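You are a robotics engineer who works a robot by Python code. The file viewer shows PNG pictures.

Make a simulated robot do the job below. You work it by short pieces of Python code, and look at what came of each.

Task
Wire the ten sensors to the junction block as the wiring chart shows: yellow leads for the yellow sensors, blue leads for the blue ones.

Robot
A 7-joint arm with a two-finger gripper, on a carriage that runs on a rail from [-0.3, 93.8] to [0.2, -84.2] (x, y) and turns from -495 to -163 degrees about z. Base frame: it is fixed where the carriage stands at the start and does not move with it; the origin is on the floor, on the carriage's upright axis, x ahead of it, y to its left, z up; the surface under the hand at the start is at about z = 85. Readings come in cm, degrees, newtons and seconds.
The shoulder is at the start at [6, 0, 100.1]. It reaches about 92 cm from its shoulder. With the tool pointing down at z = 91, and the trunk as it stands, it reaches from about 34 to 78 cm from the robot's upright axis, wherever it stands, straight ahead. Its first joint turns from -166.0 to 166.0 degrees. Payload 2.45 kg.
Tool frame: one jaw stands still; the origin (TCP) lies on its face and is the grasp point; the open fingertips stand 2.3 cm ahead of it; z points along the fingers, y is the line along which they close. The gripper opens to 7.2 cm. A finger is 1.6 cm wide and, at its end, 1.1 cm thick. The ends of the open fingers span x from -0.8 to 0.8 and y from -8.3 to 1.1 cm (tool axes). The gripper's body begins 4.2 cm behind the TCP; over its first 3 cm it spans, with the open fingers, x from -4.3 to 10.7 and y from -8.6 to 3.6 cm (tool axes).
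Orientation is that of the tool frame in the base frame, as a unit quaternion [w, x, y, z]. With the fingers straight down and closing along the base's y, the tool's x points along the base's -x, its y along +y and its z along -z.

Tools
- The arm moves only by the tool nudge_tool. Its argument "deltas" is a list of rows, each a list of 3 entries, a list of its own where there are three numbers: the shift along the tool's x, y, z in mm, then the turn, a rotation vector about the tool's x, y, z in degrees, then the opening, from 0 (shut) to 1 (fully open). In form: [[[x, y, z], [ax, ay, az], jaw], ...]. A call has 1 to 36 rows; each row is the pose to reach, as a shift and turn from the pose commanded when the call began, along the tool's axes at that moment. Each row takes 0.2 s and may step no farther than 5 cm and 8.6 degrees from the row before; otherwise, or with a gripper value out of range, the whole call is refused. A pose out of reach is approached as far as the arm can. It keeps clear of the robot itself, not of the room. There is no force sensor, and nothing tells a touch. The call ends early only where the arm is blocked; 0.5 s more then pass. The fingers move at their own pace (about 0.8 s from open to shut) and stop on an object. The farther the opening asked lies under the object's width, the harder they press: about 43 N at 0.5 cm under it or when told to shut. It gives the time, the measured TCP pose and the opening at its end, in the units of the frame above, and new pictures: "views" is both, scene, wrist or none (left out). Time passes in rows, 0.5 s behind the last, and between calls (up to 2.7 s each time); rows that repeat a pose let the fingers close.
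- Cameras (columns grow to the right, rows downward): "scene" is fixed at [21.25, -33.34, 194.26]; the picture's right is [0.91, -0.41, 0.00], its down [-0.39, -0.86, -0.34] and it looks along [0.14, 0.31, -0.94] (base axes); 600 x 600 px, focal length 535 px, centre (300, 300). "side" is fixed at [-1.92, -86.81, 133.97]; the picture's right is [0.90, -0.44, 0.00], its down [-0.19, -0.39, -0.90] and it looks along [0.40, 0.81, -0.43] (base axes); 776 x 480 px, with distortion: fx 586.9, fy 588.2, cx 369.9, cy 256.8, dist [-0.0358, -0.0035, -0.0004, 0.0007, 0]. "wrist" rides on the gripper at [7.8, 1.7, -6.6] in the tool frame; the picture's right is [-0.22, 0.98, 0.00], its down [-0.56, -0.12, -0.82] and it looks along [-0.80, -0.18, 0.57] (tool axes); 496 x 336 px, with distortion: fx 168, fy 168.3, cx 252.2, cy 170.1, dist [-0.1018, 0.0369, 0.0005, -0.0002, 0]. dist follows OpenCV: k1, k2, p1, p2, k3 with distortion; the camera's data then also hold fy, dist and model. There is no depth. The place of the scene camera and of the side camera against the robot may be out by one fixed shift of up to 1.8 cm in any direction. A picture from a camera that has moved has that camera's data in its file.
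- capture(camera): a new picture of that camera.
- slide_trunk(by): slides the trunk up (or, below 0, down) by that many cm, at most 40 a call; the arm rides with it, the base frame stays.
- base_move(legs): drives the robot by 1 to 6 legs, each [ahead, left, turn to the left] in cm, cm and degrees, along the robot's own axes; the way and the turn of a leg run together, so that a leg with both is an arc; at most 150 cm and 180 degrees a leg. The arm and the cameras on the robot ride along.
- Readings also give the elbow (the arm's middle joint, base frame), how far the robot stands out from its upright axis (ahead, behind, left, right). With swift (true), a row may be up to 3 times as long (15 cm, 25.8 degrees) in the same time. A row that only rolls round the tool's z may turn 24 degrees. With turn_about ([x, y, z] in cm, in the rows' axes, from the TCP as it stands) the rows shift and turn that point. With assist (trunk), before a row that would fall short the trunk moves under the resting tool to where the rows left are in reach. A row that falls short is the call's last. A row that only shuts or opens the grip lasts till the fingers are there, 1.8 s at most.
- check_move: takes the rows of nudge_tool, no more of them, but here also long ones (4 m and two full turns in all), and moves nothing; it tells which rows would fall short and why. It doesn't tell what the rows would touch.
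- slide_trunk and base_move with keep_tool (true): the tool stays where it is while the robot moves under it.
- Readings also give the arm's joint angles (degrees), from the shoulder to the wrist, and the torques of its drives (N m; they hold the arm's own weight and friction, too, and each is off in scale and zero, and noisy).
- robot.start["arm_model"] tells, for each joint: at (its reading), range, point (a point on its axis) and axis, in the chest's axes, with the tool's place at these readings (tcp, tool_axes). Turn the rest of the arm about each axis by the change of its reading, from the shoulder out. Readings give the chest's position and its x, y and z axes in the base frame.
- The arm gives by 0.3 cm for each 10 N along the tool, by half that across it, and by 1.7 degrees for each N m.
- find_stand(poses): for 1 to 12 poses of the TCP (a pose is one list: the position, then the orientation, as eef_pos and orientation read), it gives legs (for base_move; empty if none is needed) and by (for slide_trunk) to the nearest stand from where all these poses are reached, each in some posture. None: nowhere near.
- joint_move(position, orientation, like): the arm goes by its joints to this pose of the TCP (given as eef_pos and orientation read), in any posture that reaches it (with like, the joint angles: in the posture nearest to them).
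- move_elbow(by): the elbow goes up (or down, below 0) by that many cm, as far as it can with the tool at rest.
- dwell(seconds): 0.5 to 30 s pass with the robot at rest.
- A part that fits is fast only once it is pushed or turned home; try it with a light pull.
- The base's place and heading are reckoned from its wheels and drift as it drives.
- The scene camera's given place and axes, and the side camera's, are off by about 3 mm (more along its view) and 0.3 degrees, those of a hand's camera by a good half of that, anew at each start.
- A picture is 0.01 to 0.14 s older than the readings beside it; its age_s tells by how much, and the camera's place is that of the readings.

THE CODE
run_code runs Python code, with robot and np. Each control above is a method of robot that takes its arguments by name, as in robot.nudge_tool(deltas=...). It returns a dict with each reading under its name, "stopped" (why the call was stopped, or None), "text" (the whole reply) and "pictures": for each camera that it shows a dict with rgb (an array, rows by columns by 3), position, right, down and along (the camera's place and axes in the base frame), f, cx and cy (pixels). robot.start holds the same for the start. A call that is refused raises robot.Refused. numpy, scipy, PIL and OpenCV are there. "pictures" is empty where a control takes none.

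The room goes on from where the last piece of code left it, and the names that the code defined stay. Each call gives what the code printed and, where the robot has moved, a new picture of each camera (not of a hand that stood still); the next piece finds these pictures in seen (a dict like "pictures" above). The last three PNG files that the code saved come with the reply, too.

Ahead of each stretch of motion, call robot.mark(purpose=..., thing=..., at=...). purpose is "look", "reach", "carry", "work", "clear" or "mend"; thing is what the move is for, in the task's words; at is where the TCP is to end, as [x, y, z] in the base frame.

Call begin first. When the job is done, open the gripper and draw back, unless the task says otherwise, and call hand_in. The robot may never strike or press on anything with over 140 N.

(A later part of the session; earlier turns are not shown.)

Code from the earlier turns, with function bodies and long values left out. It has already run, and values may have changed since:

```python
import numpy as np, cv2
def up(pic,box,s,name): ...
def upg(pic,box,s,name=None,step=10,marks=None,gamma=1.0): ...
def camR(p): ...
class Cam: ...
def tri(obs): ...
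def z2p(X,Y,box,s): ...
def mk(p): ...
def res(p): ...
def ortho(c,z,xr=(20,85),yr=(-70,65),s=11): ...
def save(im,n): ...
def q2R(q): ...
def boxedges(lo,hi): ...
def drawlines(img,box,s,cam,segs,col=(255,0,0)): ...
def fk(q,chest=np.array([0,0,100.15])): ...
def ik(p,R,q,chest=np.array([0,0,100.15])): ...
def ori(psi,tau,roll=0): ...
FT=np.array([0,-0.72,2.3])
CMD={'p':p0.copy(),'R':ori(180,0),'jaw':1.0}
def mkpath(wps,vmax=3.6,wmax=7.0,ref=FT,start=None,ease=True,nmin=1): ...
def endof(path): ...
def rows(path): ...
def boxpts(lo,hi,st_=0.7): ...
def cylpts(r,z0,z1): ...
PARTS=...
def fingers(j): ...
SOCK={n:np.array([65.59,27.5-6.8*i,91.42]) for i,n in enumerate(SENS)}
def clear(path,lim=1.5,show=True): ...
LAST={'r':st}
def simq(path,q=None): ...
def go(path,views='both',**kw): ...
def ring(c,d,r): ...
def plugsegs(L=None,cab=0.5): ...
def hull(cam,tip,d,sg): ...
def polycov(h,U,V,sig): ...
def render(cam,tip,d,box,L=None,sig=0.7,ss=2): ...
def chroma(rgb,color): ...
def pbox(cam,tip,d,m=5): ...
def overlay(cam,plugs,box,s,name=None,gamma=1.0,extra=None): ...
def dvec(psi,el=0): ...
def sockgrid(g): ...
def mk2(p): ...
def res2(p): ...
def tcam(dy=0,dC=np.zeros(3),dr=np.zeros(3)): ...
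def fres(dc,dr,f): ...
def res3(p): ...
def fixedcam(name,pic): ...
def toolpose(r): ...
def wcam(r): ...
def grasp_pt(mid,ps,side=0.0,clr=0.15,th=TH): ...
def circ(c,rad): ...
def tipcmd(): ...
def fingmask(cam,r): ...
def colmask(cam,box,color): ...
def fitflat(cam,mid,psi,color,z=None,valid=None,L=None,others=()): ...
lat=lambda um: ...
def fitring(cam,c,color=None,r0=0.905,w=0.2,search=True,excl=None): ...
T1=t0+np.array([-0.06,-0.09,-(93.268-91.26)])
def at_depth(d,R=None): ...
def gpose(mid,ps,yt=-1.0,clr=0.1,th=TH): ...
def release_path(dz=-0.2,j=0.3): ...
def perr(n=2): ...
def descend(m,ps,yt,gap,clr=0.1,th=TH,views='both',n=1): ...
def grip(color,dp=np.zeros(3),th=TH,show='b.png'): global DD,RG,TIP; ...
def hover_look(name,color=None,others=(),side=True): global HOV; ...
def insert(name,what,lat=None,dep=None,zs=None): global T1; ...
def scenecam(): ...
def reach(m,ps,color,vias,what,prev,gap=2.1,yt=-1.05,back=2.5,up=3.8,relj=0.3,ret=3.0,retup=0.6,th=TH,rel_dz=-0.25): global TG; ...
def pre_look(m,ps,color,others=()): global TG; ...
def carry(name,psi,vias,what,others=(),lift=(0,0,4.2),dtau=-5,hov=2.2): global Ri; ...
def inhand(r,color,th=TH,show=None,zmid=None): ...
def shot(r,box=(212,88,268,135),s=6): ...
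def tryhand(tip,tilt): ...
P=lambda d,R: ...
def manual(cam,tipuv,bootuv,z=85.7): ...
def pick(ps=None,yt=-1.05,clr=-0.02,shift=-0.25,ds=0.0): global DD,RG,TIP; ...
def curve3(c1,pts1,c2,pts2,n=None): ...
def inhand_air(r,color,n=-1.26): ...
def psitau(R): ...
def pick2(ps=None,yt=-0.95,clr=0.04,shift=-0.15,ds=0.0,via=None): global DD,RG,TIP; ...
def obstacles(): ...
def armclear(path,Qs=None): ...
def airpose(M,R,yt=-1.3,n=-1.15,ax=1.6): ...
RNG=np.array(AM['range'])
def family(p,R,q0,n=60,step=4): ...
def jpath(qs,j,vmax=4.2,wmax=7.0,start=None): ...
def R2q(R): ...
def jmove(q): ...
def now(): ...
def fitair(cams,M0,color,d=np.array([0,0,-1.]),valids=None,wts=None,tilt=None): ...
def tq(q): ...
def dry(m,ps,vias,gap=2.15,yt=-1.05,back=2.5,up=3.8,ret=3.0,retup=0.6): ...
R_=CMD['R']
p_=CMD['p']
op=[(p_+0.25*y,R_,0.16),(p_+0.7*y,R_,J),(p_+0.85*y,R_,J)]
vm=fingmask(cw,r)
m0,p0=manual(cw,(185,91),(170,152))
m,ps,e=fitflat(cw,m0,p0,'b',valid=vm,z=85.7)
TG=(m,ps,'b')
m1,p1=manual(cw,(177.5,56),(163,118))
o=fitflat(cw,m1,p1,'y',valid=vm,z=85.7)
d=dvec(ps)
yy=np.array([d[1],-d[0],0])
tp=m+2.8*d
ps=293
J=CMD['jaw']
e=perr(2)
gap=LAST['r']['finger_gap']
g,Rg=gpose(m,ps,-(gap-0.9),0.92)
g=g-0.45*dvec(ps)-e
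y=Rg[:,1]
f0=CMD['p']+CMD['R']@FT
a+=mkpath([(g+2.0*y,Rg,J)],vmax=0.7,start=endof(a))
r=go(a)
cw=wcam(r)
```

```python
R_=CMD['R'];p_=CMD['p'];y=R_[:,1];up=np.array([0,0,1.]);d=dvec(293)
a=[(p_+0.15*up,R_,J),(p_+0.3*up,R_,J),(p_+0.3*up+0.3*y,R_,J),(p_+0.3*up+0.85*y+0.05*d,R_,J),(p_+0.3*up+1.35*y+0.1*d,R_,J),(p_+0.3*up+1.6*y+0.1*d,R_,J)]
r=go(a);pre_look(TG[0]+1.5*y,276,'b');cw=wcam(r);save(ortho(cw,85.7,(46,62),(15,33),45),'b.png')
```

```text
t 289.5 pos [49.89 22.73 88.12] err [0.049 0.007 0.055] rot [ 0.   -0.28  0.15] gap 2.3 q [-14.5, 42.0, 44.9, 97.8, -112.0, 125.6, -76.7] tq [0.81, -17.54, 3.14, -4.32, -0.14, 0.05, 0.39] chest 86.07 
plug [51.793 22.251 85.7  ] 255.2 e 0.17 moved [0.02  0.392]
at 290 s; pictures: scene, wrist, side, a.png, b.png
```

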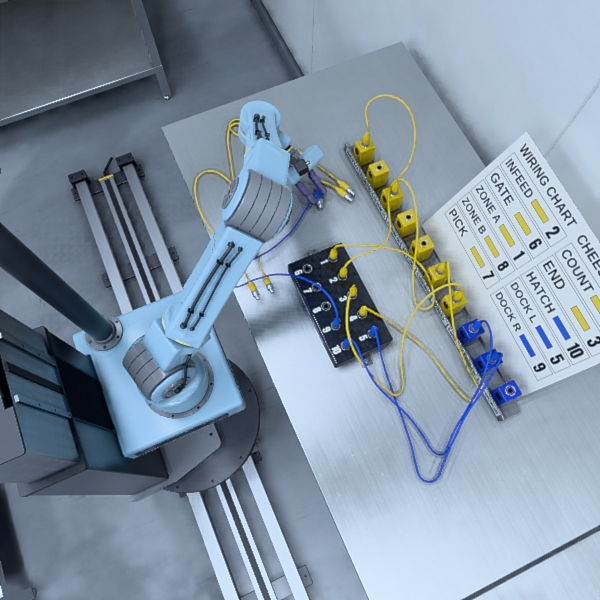

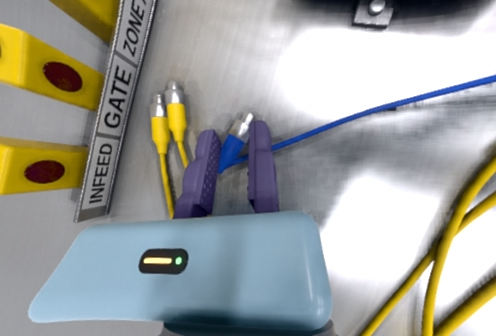

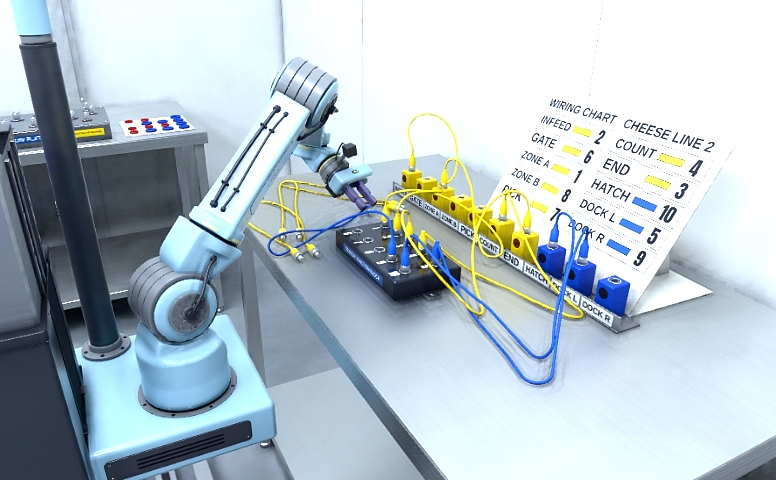

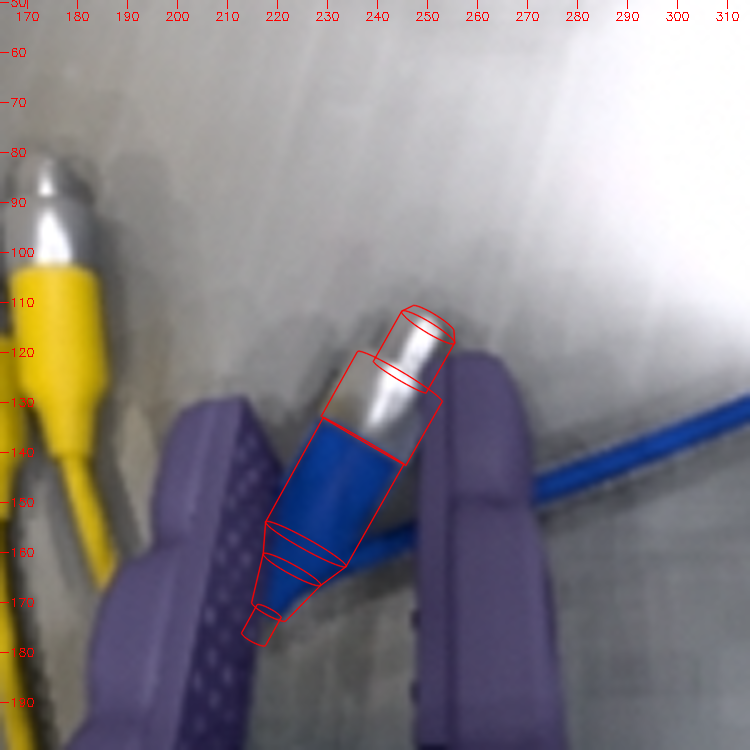

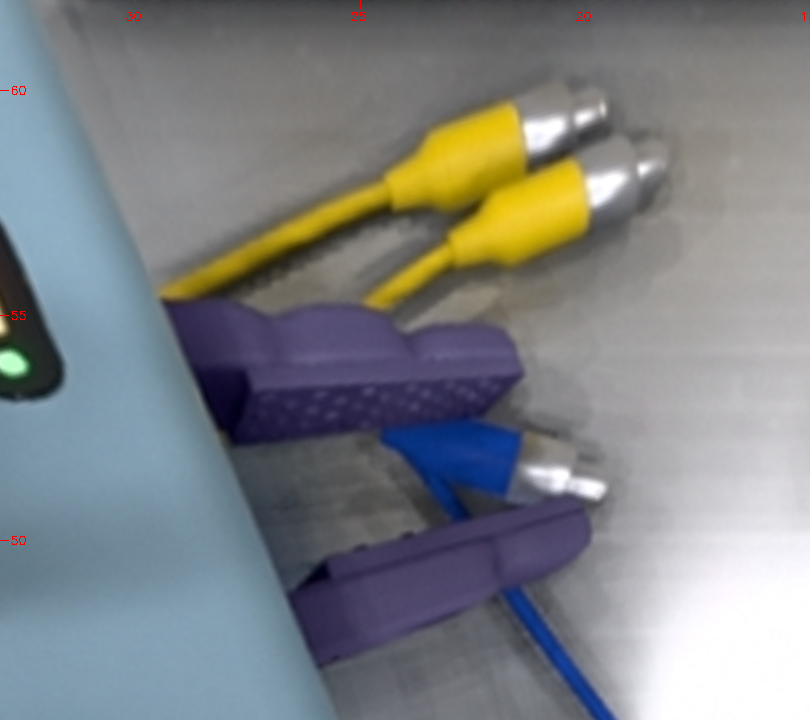

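```python
R_=CMD['R'];p_=CMD['p'];y=R_[:,1];zt=86.99-perr(2)[2];dz=zt-p_[2];print(dz)
a=[(p_+k*y+f*d+h*dz*up,R_,J) for k,f,h in [(-0.2,0,0),(-0.55,0.05,0.1),(-0.9,0.1,0.35),(-1.2,0.18,0.65),(-1.42,0.23,0.9),(-1.5,0.25,1.0)]]
r=go(a);pre_look(np.array([53.2,22.4,85.7]),278,'b');cw=wcam(r);save(ortho(cw,85.7,(46,62),(15,33),45),'b.png')
```

```text
-1.1009133516414664
t 291.1 pos [51.34 23.09 87.3 ] err [0.021 0.011 0.335] rot [-0.11 -0.27 -0.16] gap 2.36 q [-14.9, 44.4, 44.3, 95.2, -113.9, 126.2, -77.7] tq [0.07, -17.36, 2.68, -3.51, -0.14, -0.28, 0.35] chest 86.07 
plug [52.821 22.353 85.7  ] 270.2 e 0.19 moved [-0.379 -0.047]
at 291 s; pictures: scene, wrist, side, a.png, b.png
```

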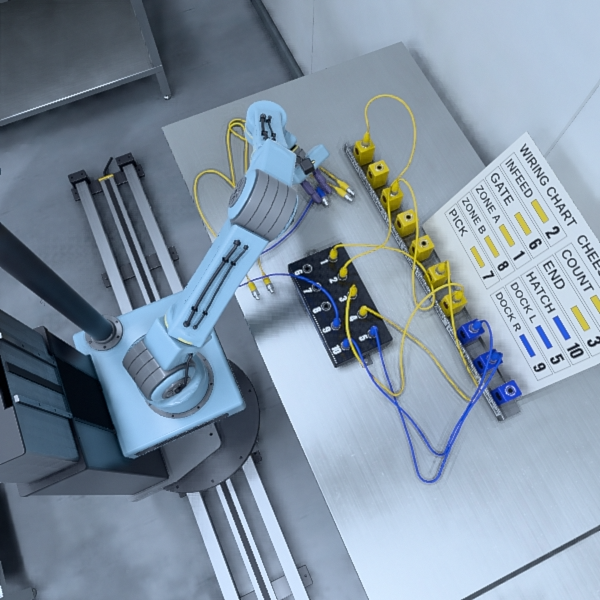

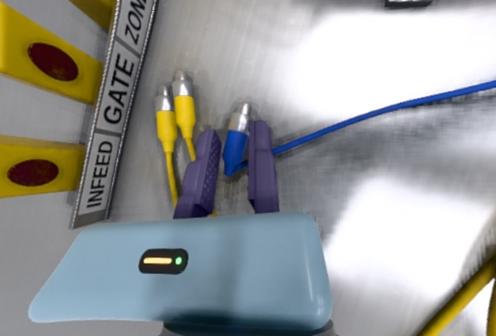

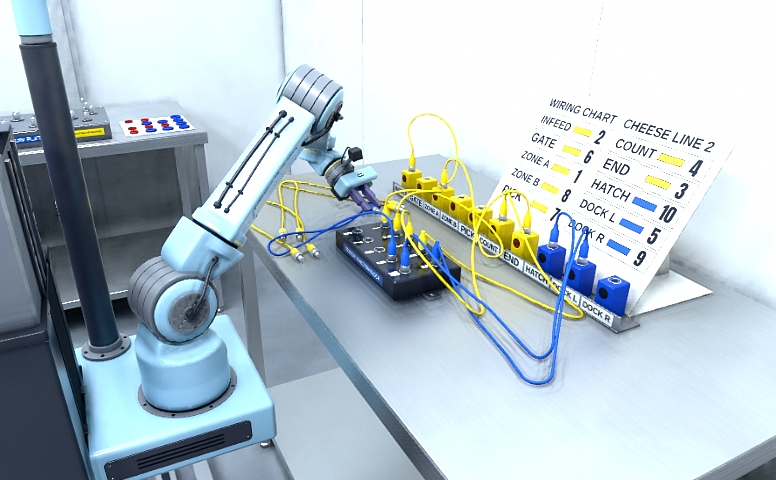

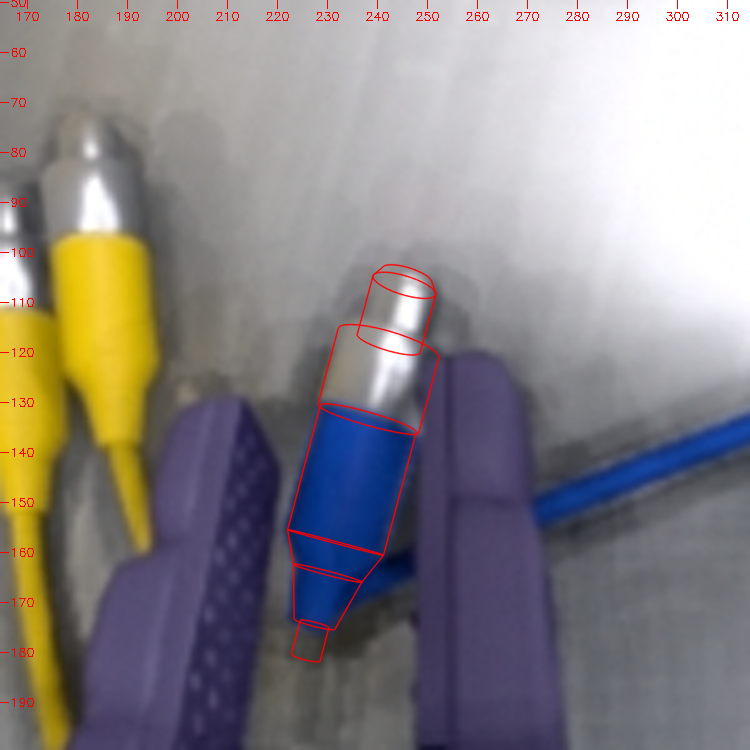

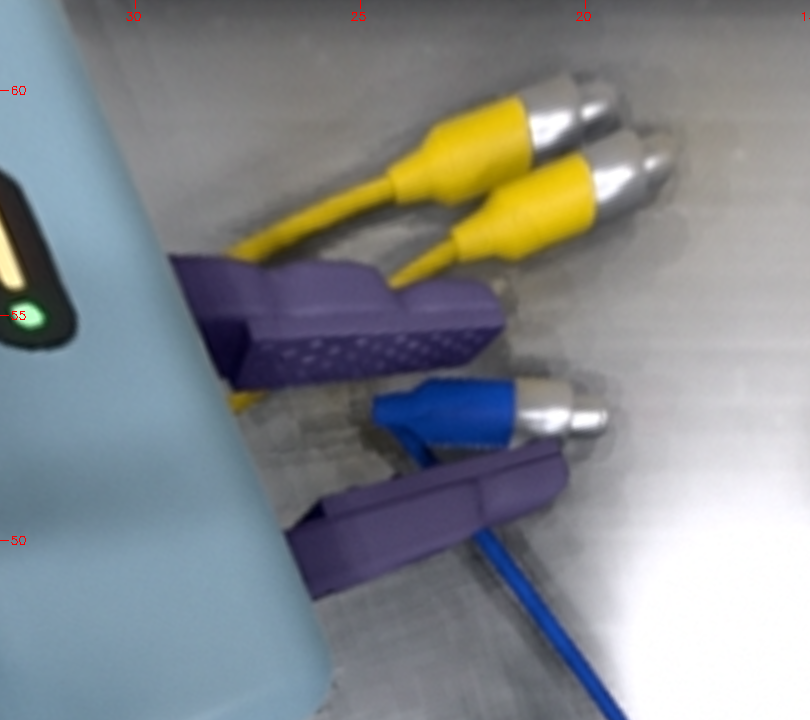

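```python
R_=CMD['R'];p_=CMD['p'];y=R_[:,1];j1=1.55/7.2
r=go([(p_+0.3*up+0.15*y,R_,J),(p_+0.3*up+0.1*y-0.1*d,R_,0.26),(p_+0.25*up-0.1*y-0.1*d,R_,j1),(p_-0.15*y-0.1*d,R_,j1),(p_-0.15*y-0.1*d-0.03*up,R_,j1)],views='wrist');pre_look(np.array([52.8,22.3,85.7]),288,'b')
```

```text
t 292.6 pos [51.4  23.25 87.02] err [-0.018  0.021  0.085] rot [ 0.03 -0.06 -0.17] gap 1.56 q [-15.0, 44.6, 44.2, 95.0, -113.8, 125.9, -77.7] tq [-0.34, -17.85, 2.13, -4.48, -0.41, -0.27, 0.53] chest 86.08 
plug [52.656 22.513 85.7  ] 299.0 e 0.1 moved [-0.144  0.213]
at 293 s; pictures: scene, wrist, side, a.png
```

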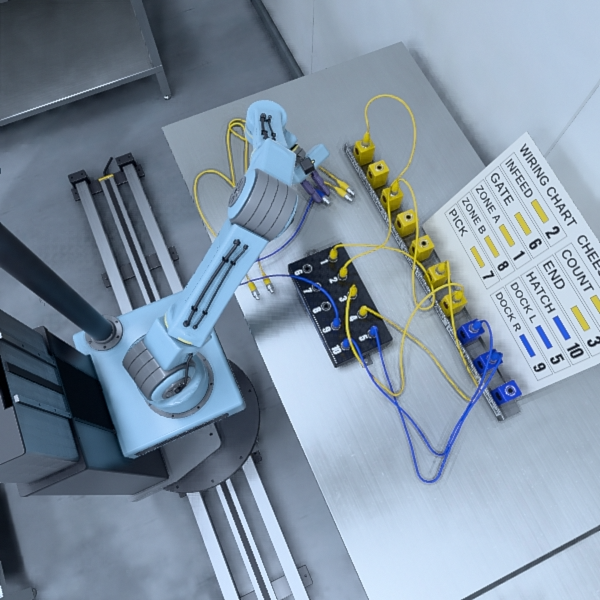

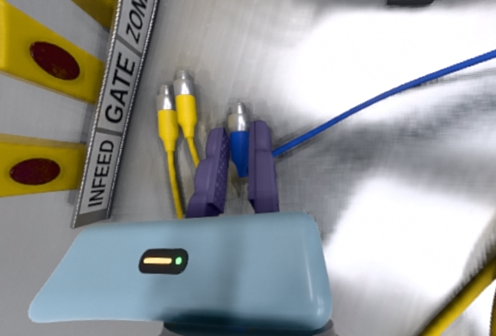

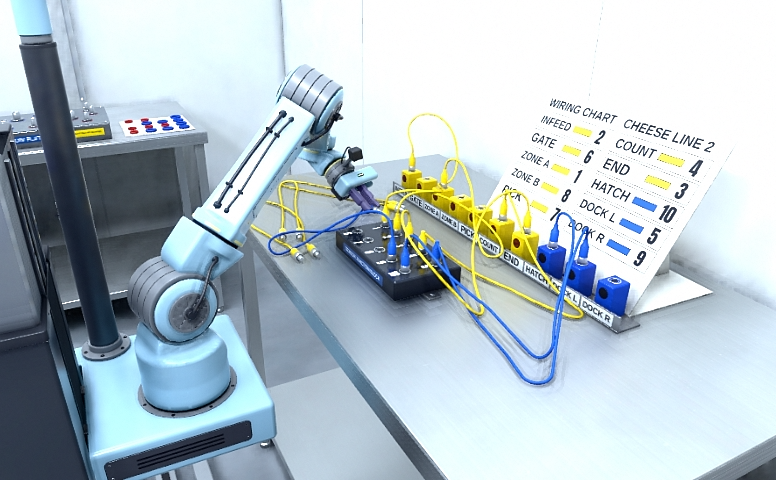

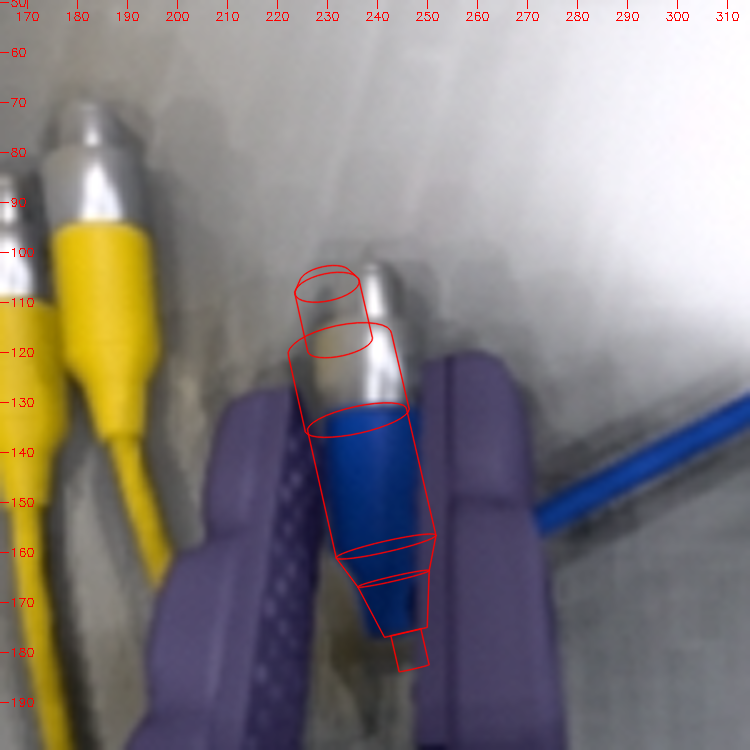

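```python
R_=CMD['R'];p_=CMD['p']-0.3*d
r=go([(p_+0.1*d+0.03*up,R_,j1),(p_,R_,j1),(p_,R_,0),(p_,R_,0)],views='wrist');RG=r;TIP,DD=inhand(r,'b',show='b.png');print(TIP,DD)
```

```text
t 293.9 pos [51.31 23.47 87.  ] err [ 0.009 -0.035  0.065] rot [-0.28 -0.35 -0.23] gap 1.32 q [-15.6, 44.7, 43.8, 94.7, -113.9, 126.3, -77.8] tq [-0.56, -18.38, 3.16, -3.49, -0.19, -0.17, 0.48] chest 86.07 
in hand mid [-0.338 -0.687  1.792] dir [ 0.568 -0.046  0.822] e 0.03 tcp z 87.0 n -1.3 axial 1.27
[ 1.254 -0.71   4.096] [0.568 0.    0.823]
at 294 s; pictures: scene, wrist, side, b.png
```

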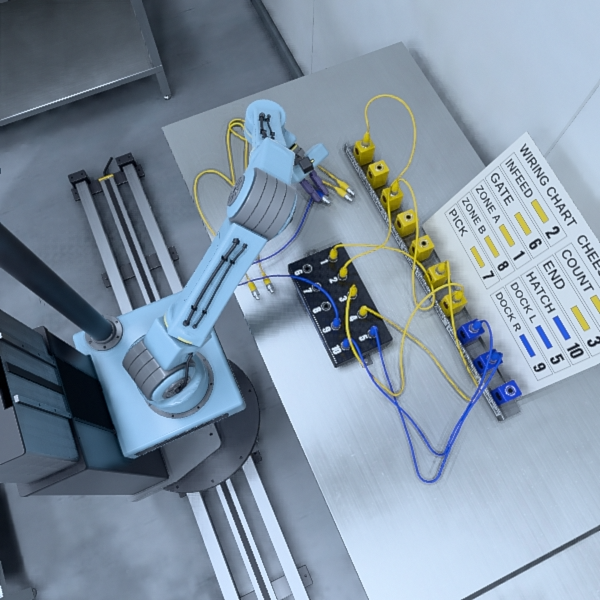

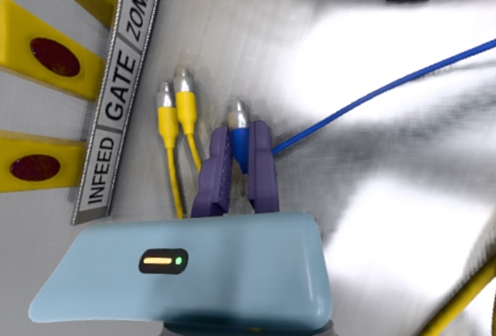

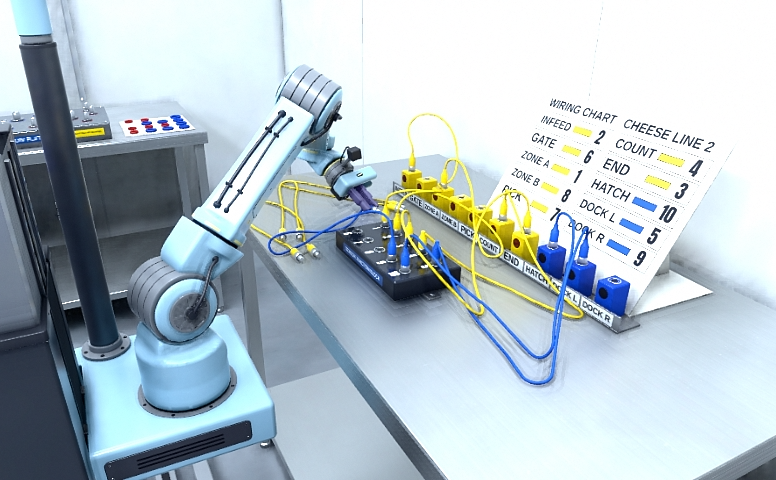

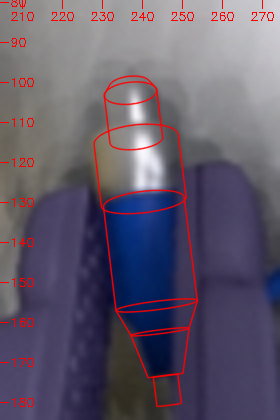

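```python
sc=scenecam();cs_=fixedcam('side',robot.capture(camera='side')['pictures']['side'])
save(np.hstack([upg(sc.rgb,(400,310,530,490),5),upg(cs_.rgb,(480,205,640,385),5)]),'a.png');save(np.hstack([ortho(sc,85.5,(23,62),(-12,30),20)]),'b.png');save(upg(cs_.rgb,(250,190,420,290),7),'c.png')
```

```text
at 294 s; pictures: a.png, b.png, c.png
```

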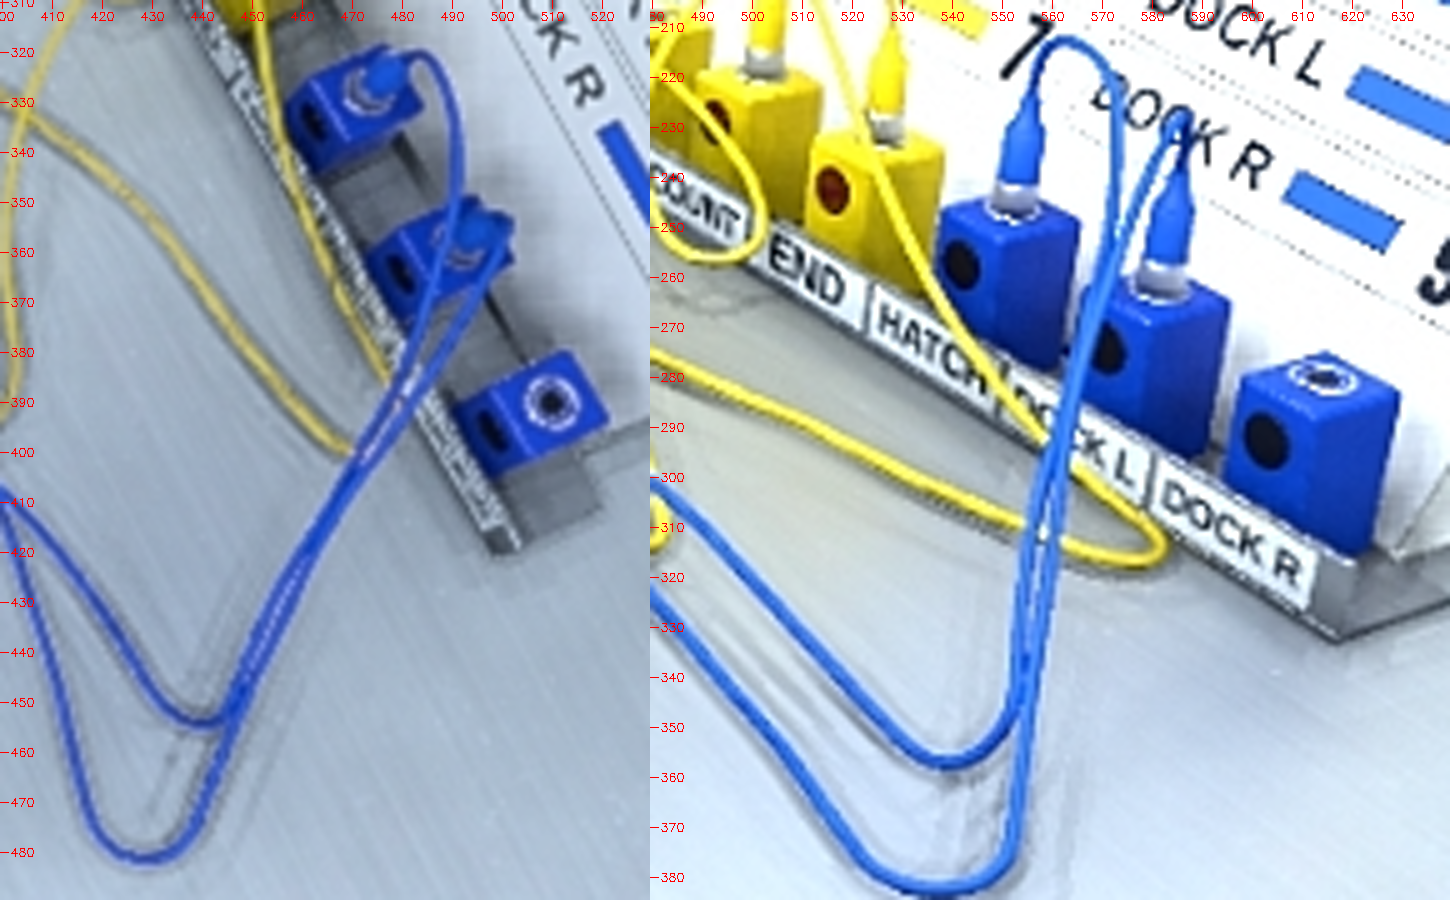

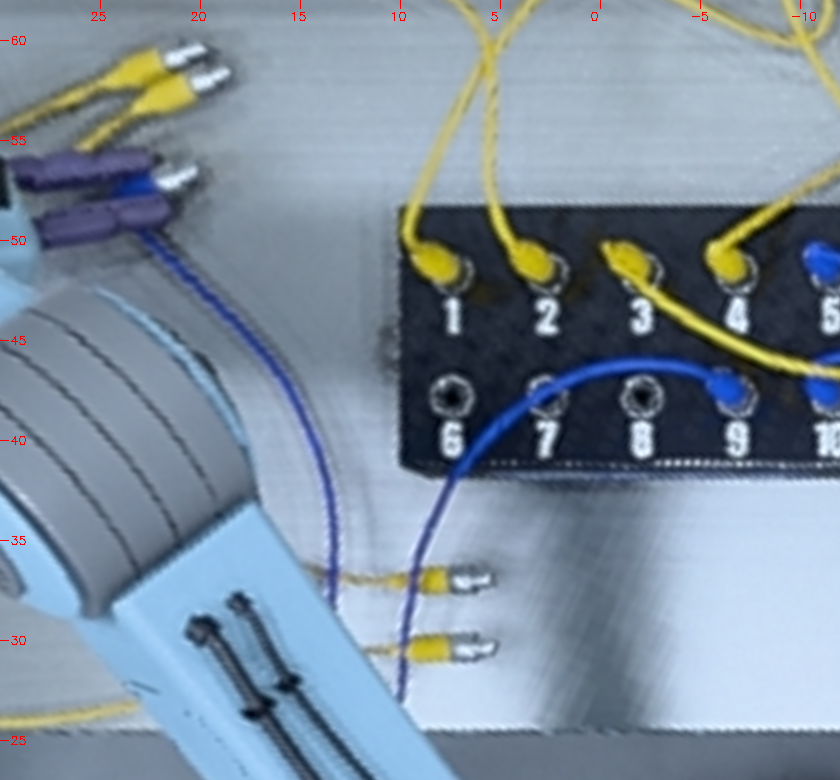

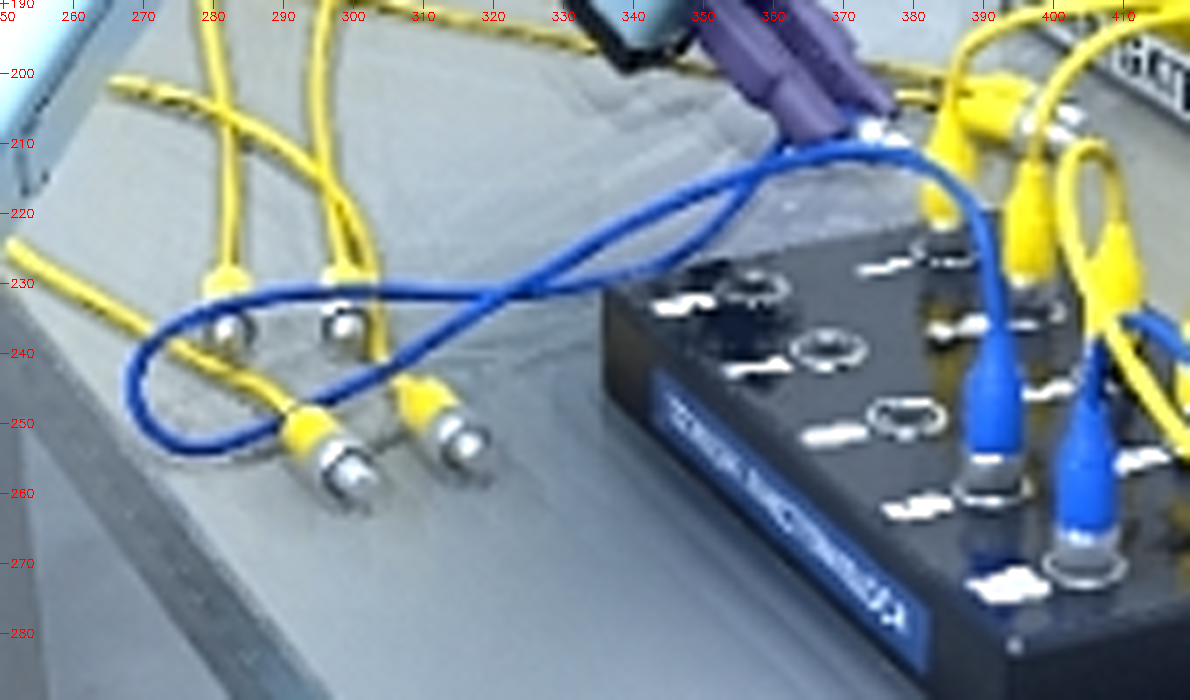

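```python
PA=curve3(sc,[(488,325),(491,338),(490,355),(485,373),(476,393),(463,415),(452,437)],cs_,[(563,213),(569,217),(572.5,228),(572.8,243),(569,262),(563,282),(558,303),(554,325),(553,343)]);print(PA)
PB=curve3(sc,[(499,360),(494,371),(486,383),(476,398),(464,417),(453,440),(443,462)],cs_,[(585,227.5),(582,230),(576,243),(570,262),(565,285),(560,310),(556,335),(553.5,360),(551,375)]);print(PB)
CB=np.array([p[-1] for p in PA+PB if len(p)])
def near(pose,pts,j=0.19):
    p_,R_=pose;return {k:round(float(np.linalg.norm((p_+v@R_.T)[:,None]-pts[None],axis=2).min()),1) for k,v in list(PARTS.items())+[('fing',fingers(j))]}
S=SOCK['DOCK R']
for ps_ in (165,180,195,210,225):
    R_=ori(ps_,-35);pp=S-np.array([0,0,1.0])-R_@TIP;print(ps_,near((pp,R_),CB),clear([(pp,R_,0)],2.5,False))
```

```text
[[array([ 65.7, -21.6,  97.8]), array([ 70.1, -20.4,  88.5])], [array([ 64.9, -24. ,  97.7]), array([ 66.4, -23.6,  94.4])], [], [array([ 59.3, -29.3, 100.7]), array([ 60.5, -29.2,  97.8])], [array([ 58. , -31.6,  95.5])], [array([ 54.7, -34. ,  93. ])], [array([ 51.6, -36.7,  90.6])]]
[[], [array([ 61.8, -29.6,  98.7])], [array([ 59.7, -30.8,  98. ])], [array([ 57.4, -32.4,  96. ])], [array([ 54.8, -34.4,  92.6])], [array([ 51.6, -37.3,  90.2])], [array([ 48.9, -40.1,  86.7])]]
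165 {'body': 0.2, 'conn': 2.8, 'flange': 2.5, 'cam': 3.9, 'wrist': 6.7, 'fing': 1.5} {('fing', 's_DOCK R'): (0.74, 0)}
180 {'body': 0.4, 'conn': 3.0, 'flange': 2.5, 'cam': 1.8, 'wrist': 7.0, 'fing': 1.9} {('fing', 's_DOCK R'): (0.74, 0)}
195 {'body': 1.0, 'conn': 3.7, 'flange': 2.8, 'cam': 1.1, 'wrist': 7.8, 'fing': 2.2} {('fing', 's_DOCK R'): (0.74, 0)}
210 {'body': 2.2, 'conn': 4.5, 'flange': 3.7, 'cam': 2.1, 'wrist': 8.9, 'fing': 3.2} {('fing', 's_DOCK R'): (0.74, 0)}
225 {'body': 3.1, 'conn': 5.3, 'flange': 4.9, 'cam': 4.5, 'wrist': 10.1, 'fing': 4.0} {('fing', 's_DOCK R'): (0.74, 0)}
at 294 s; pictures: none, as the robot has not moved
```

```python
vias=[((51,18,98),ori(283,32)),((46,3,109.5),ori(250,-2)),((49,-22,109.5),ori(222,-27)),((62.5,-35.5,101.5),ori(215,-35))]
tip0=tipcmd();Ri=ori(215,-35);a=mkpath([(tip0+np.array([0,0,4.2]),ori(293,50),0)]+[(p,R,0) for p,R in vias]+[(S+np.array([0,0,2.2]),Ri,0)],ref=TIP);Q=simq(a);print(len(a),Q.min(0).round(),Q.max(0).round(),Q[-1].round())
if (Q.max(0)<RNG[:,1]-6).all() and (Q.min(0)>RNG[:,0]+6).all(): carry('DOCK R',215,vias,'blue lead for DOCK R (sensor end)')
```

```text
30 [ -15.   11.   45.   41. -113.   84.  -92.] [ 84.  53.  78.  94. -29. 127. -79.] [ 60.  53.  59.  53. -39.  84. -81.]
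rows 30 near: {('fing', 'table'): (0.91, 0)}
every row is in reach [ 60.  53.  59.  53. -39.  84. -81.]
t 300.5 pos [ 64.3  -33.65  97.48] err [-0.088  0.017 -0.072] rot [ 0.31 -0.06  0.11] gap 1.32 q [60.6, 54.1, 60.6, 53.0, -40.6, 83.9, -80.1] tq [0.35, -24.08, 4.63, -5.25, 0.49, -0.63, 0.26] chest 86.15 
  DOCK R [ 65.892 -33.535  91.31 ] d [0.102 0.065] r 0.913 e 17.2
tip [ 65.72  -33.472  93.48 ] socket-tip [ 0.173 -0.063 -2.17 ] lat -0.148 depth 0.105
at 301 s; pictures: scene, wrist, side, a.png
```

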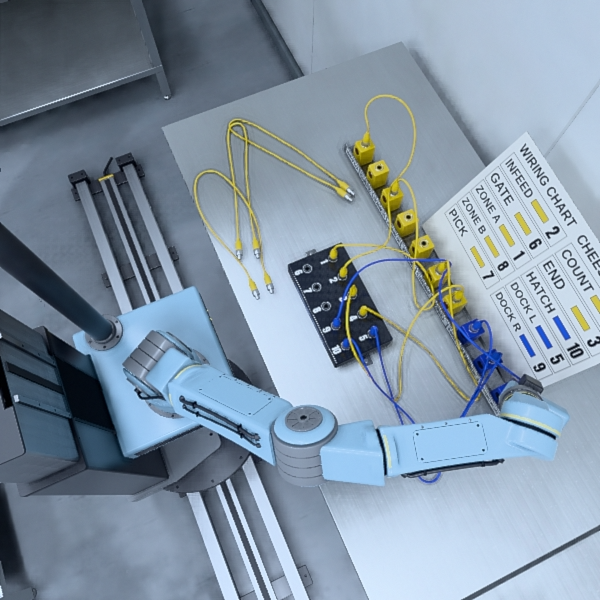

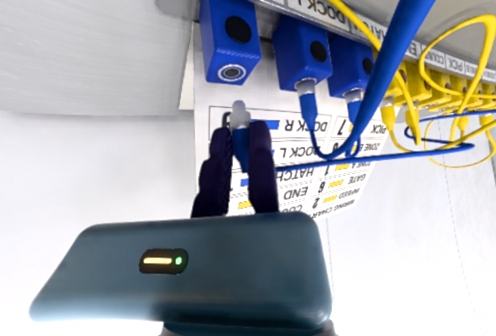

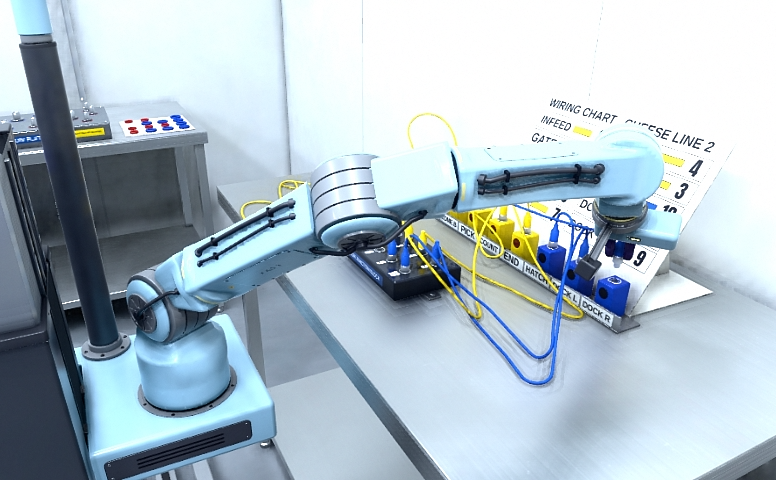

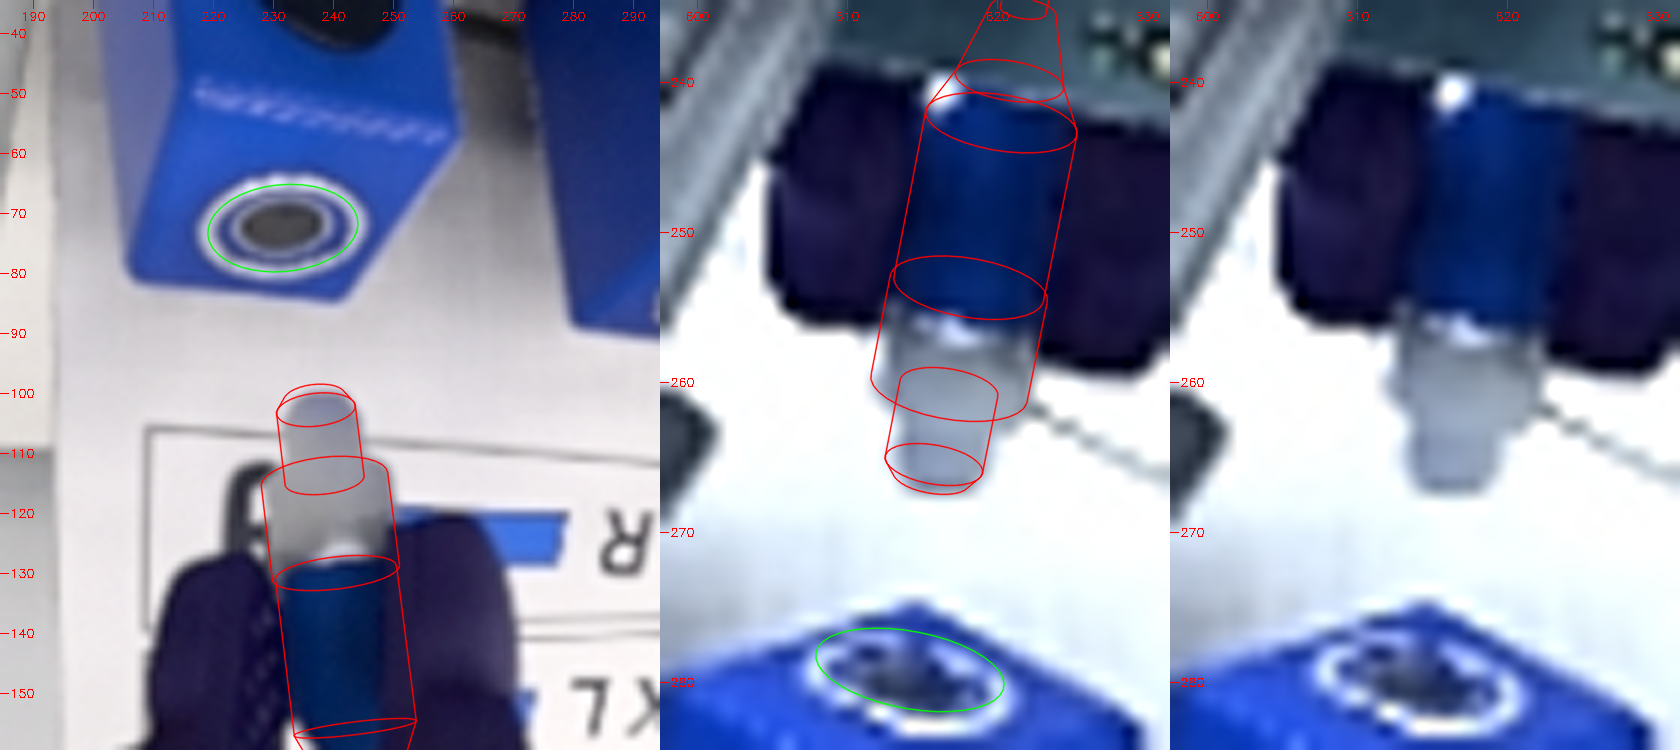

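```python
insert('DOCK R','blue lead for DOCK R (sensor end)',lat=-0.125,dep=0.07)
sc=scenecam();save(ortho(sc,85.5,(23,72),(-20,55),16),'b.png')
```

```text
corr lat -0.12 dep 0.07 dz -2.17
t 301.8 pos [ 64.53 -33.78  95.36] err [ 0.013 -0.051  0.528] rot [ 0.18 -0.75  0.03] gap 1.32 q [61.8, 55.1, 60.9, 56.6, -39.3, 79.1, -78.8] tq [0.66, -17.8, 1.83, -1.97, -0.46, -0.15, 0.29] chest 86.17 
depth 0.05
at 302 s; pictures: scene, wrist, side, a.png, b.png
```

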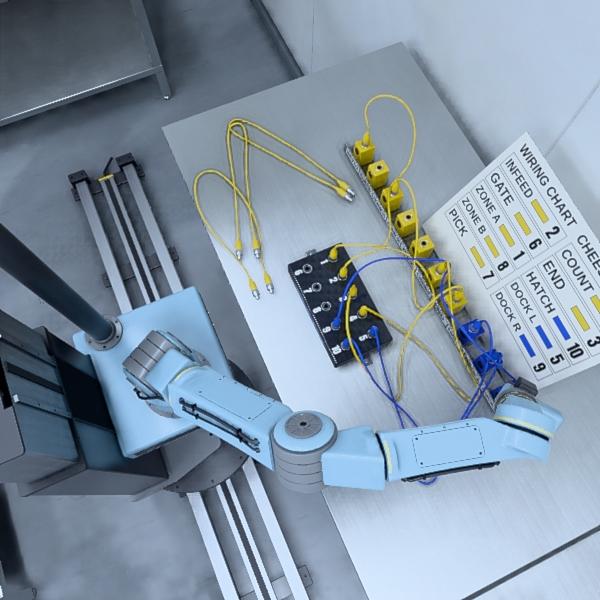

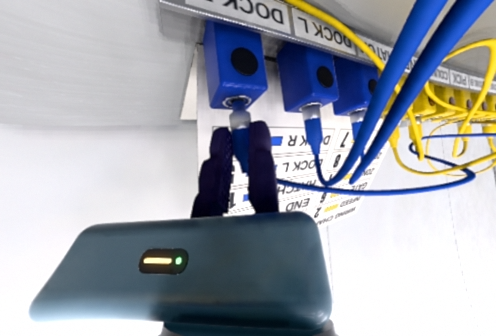

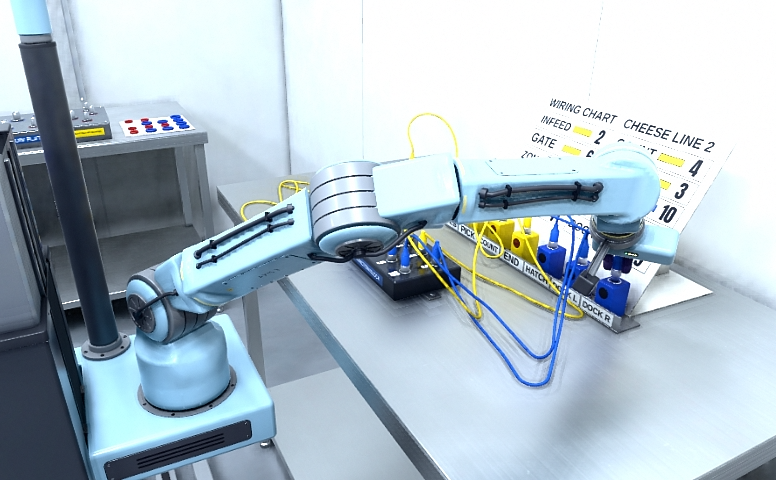

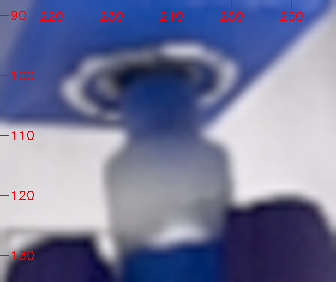

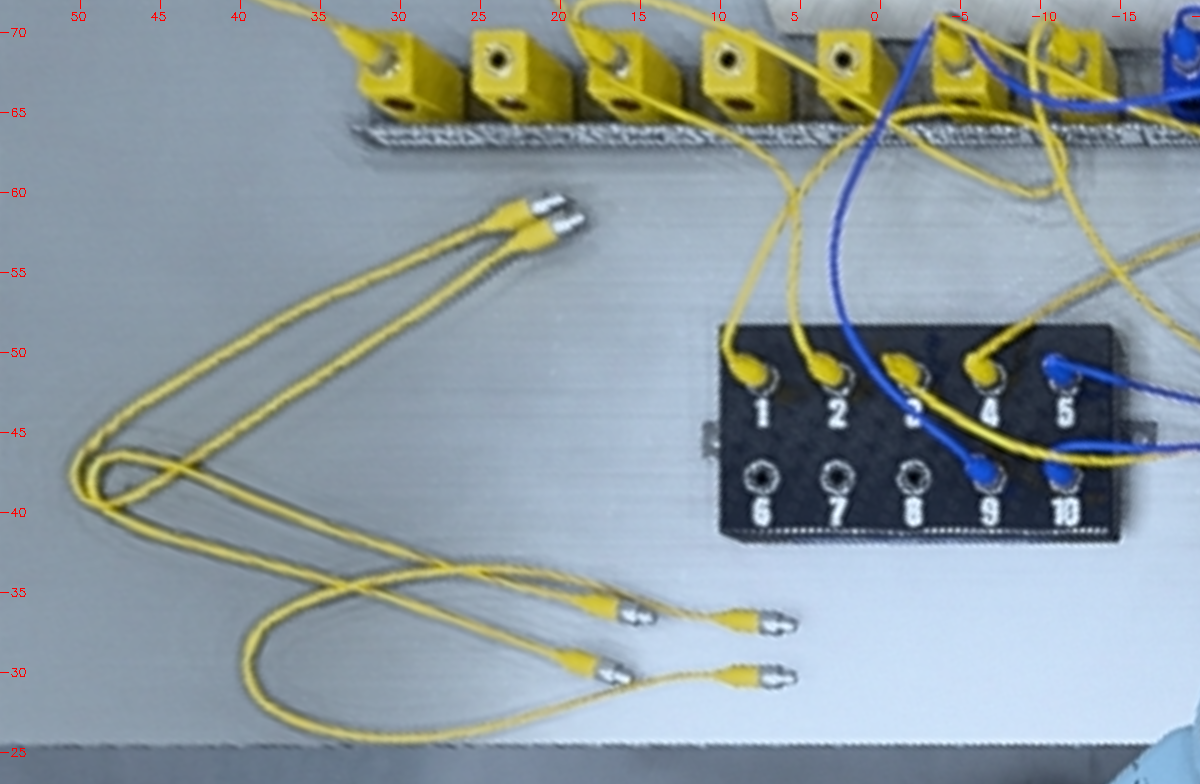

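```python
r=LAST['r'];cw=wcam(r);pm,Rm=toolpose(r);tip=pm+Rm@TIP
HOV0=dict(HOV);hover_look('DOCK R');inhand_air(r,'b',-1.3)
sc=scenecam()
save(np.hstack([upg(cw.rgb,(215,88,260,135),18),overlay(cw,[(tip,Rm@DD)],(215,88,260,135),18,extra=[circ(HOV['DOCK R'],0.9),circ(HOV['DOCK R'],0.5)])]),'b.png')
```

```text
DOCK R [ 66.066 -33.487  91.31 ] d [0.276 0.113] r 0.932 e 18.8
tip [ 66.004 -33.491  91.264] socket-tip [0.062 0.004 0.046] lat -0.033 depth 0.053
mid [-0.361 -0.516  1.751] yaw 0.5 axial 1.23 e 0.36
at 302 s; pictures: a.png, b.png
```

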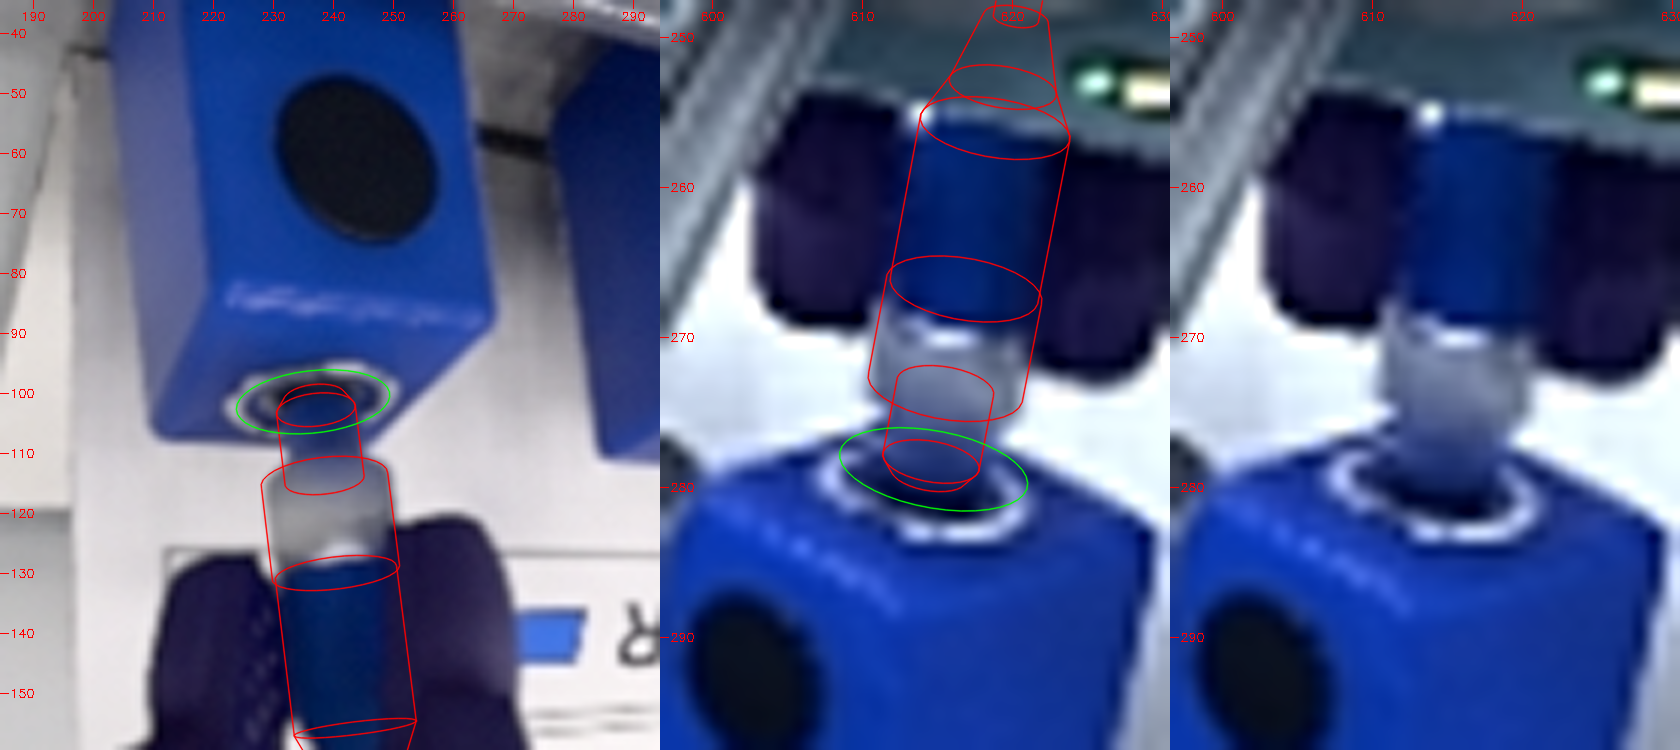

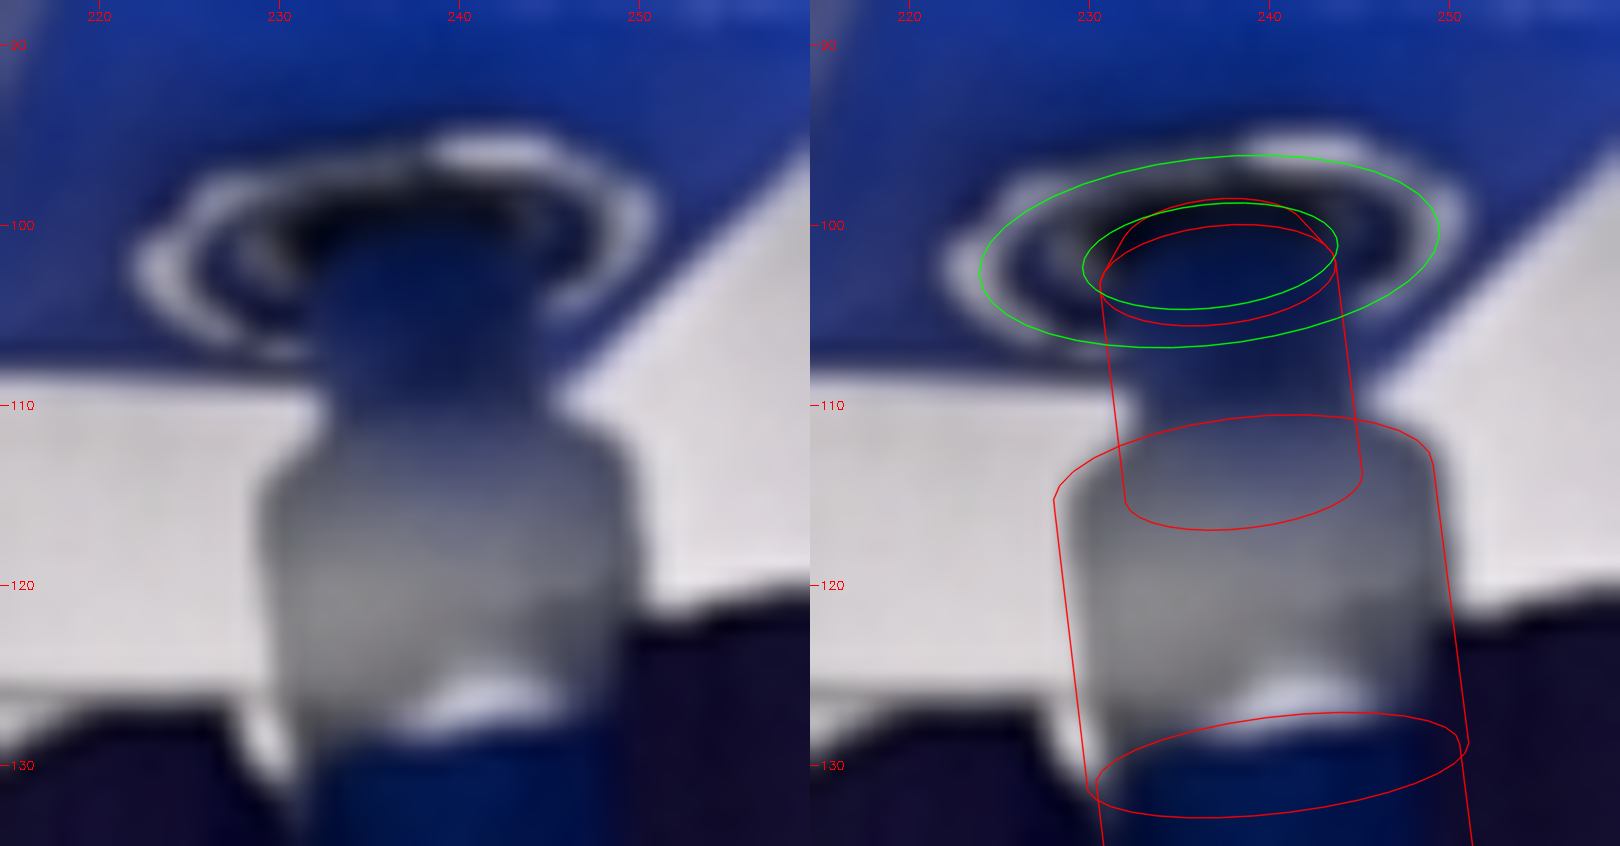

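```python
R_=CMD['R']; y=R_[:,1]; f=np.cross(y,[0,0,1.])
T0=T1.copy();T1=T1-0.22*f-0.02*y
rw_=lambda T,dep:(T-np.array([0,0,dep])-R_@TIP,R_,0)
r=go([rw_(T0,0.0),rw_((T0+T1)/2,-0.3),rw_(T1,-0.35),rw_(T1,0.0),rw_(T1,0.35),rw_(T1,0.55)],views='wrist');pm,Rm=toolpose(r);tip=pm+Rm@TIP;print(tip,'depth',S[2]-tip[2]);save(shot(r,s=10),'a.png')
```

```text
t 303.3 pos [ 64.18 -33.96  95.03] err [-0.168 -0.088  0.198] rot [ 0.13 -0.23  0.04] gap 1.32 q [61.9, 55.1, 60.5, 56.6, -39.3, 79.6, -79.2] tq [-0.1, -20.25, 2.74, -3.57, 0.06, -0.73, 0.29] chest 86.16 
[ 65.65 -33.76  90.96] depth 0.35041020601816797
at 303 s; pictures: scene, wrist, side, a.png
```

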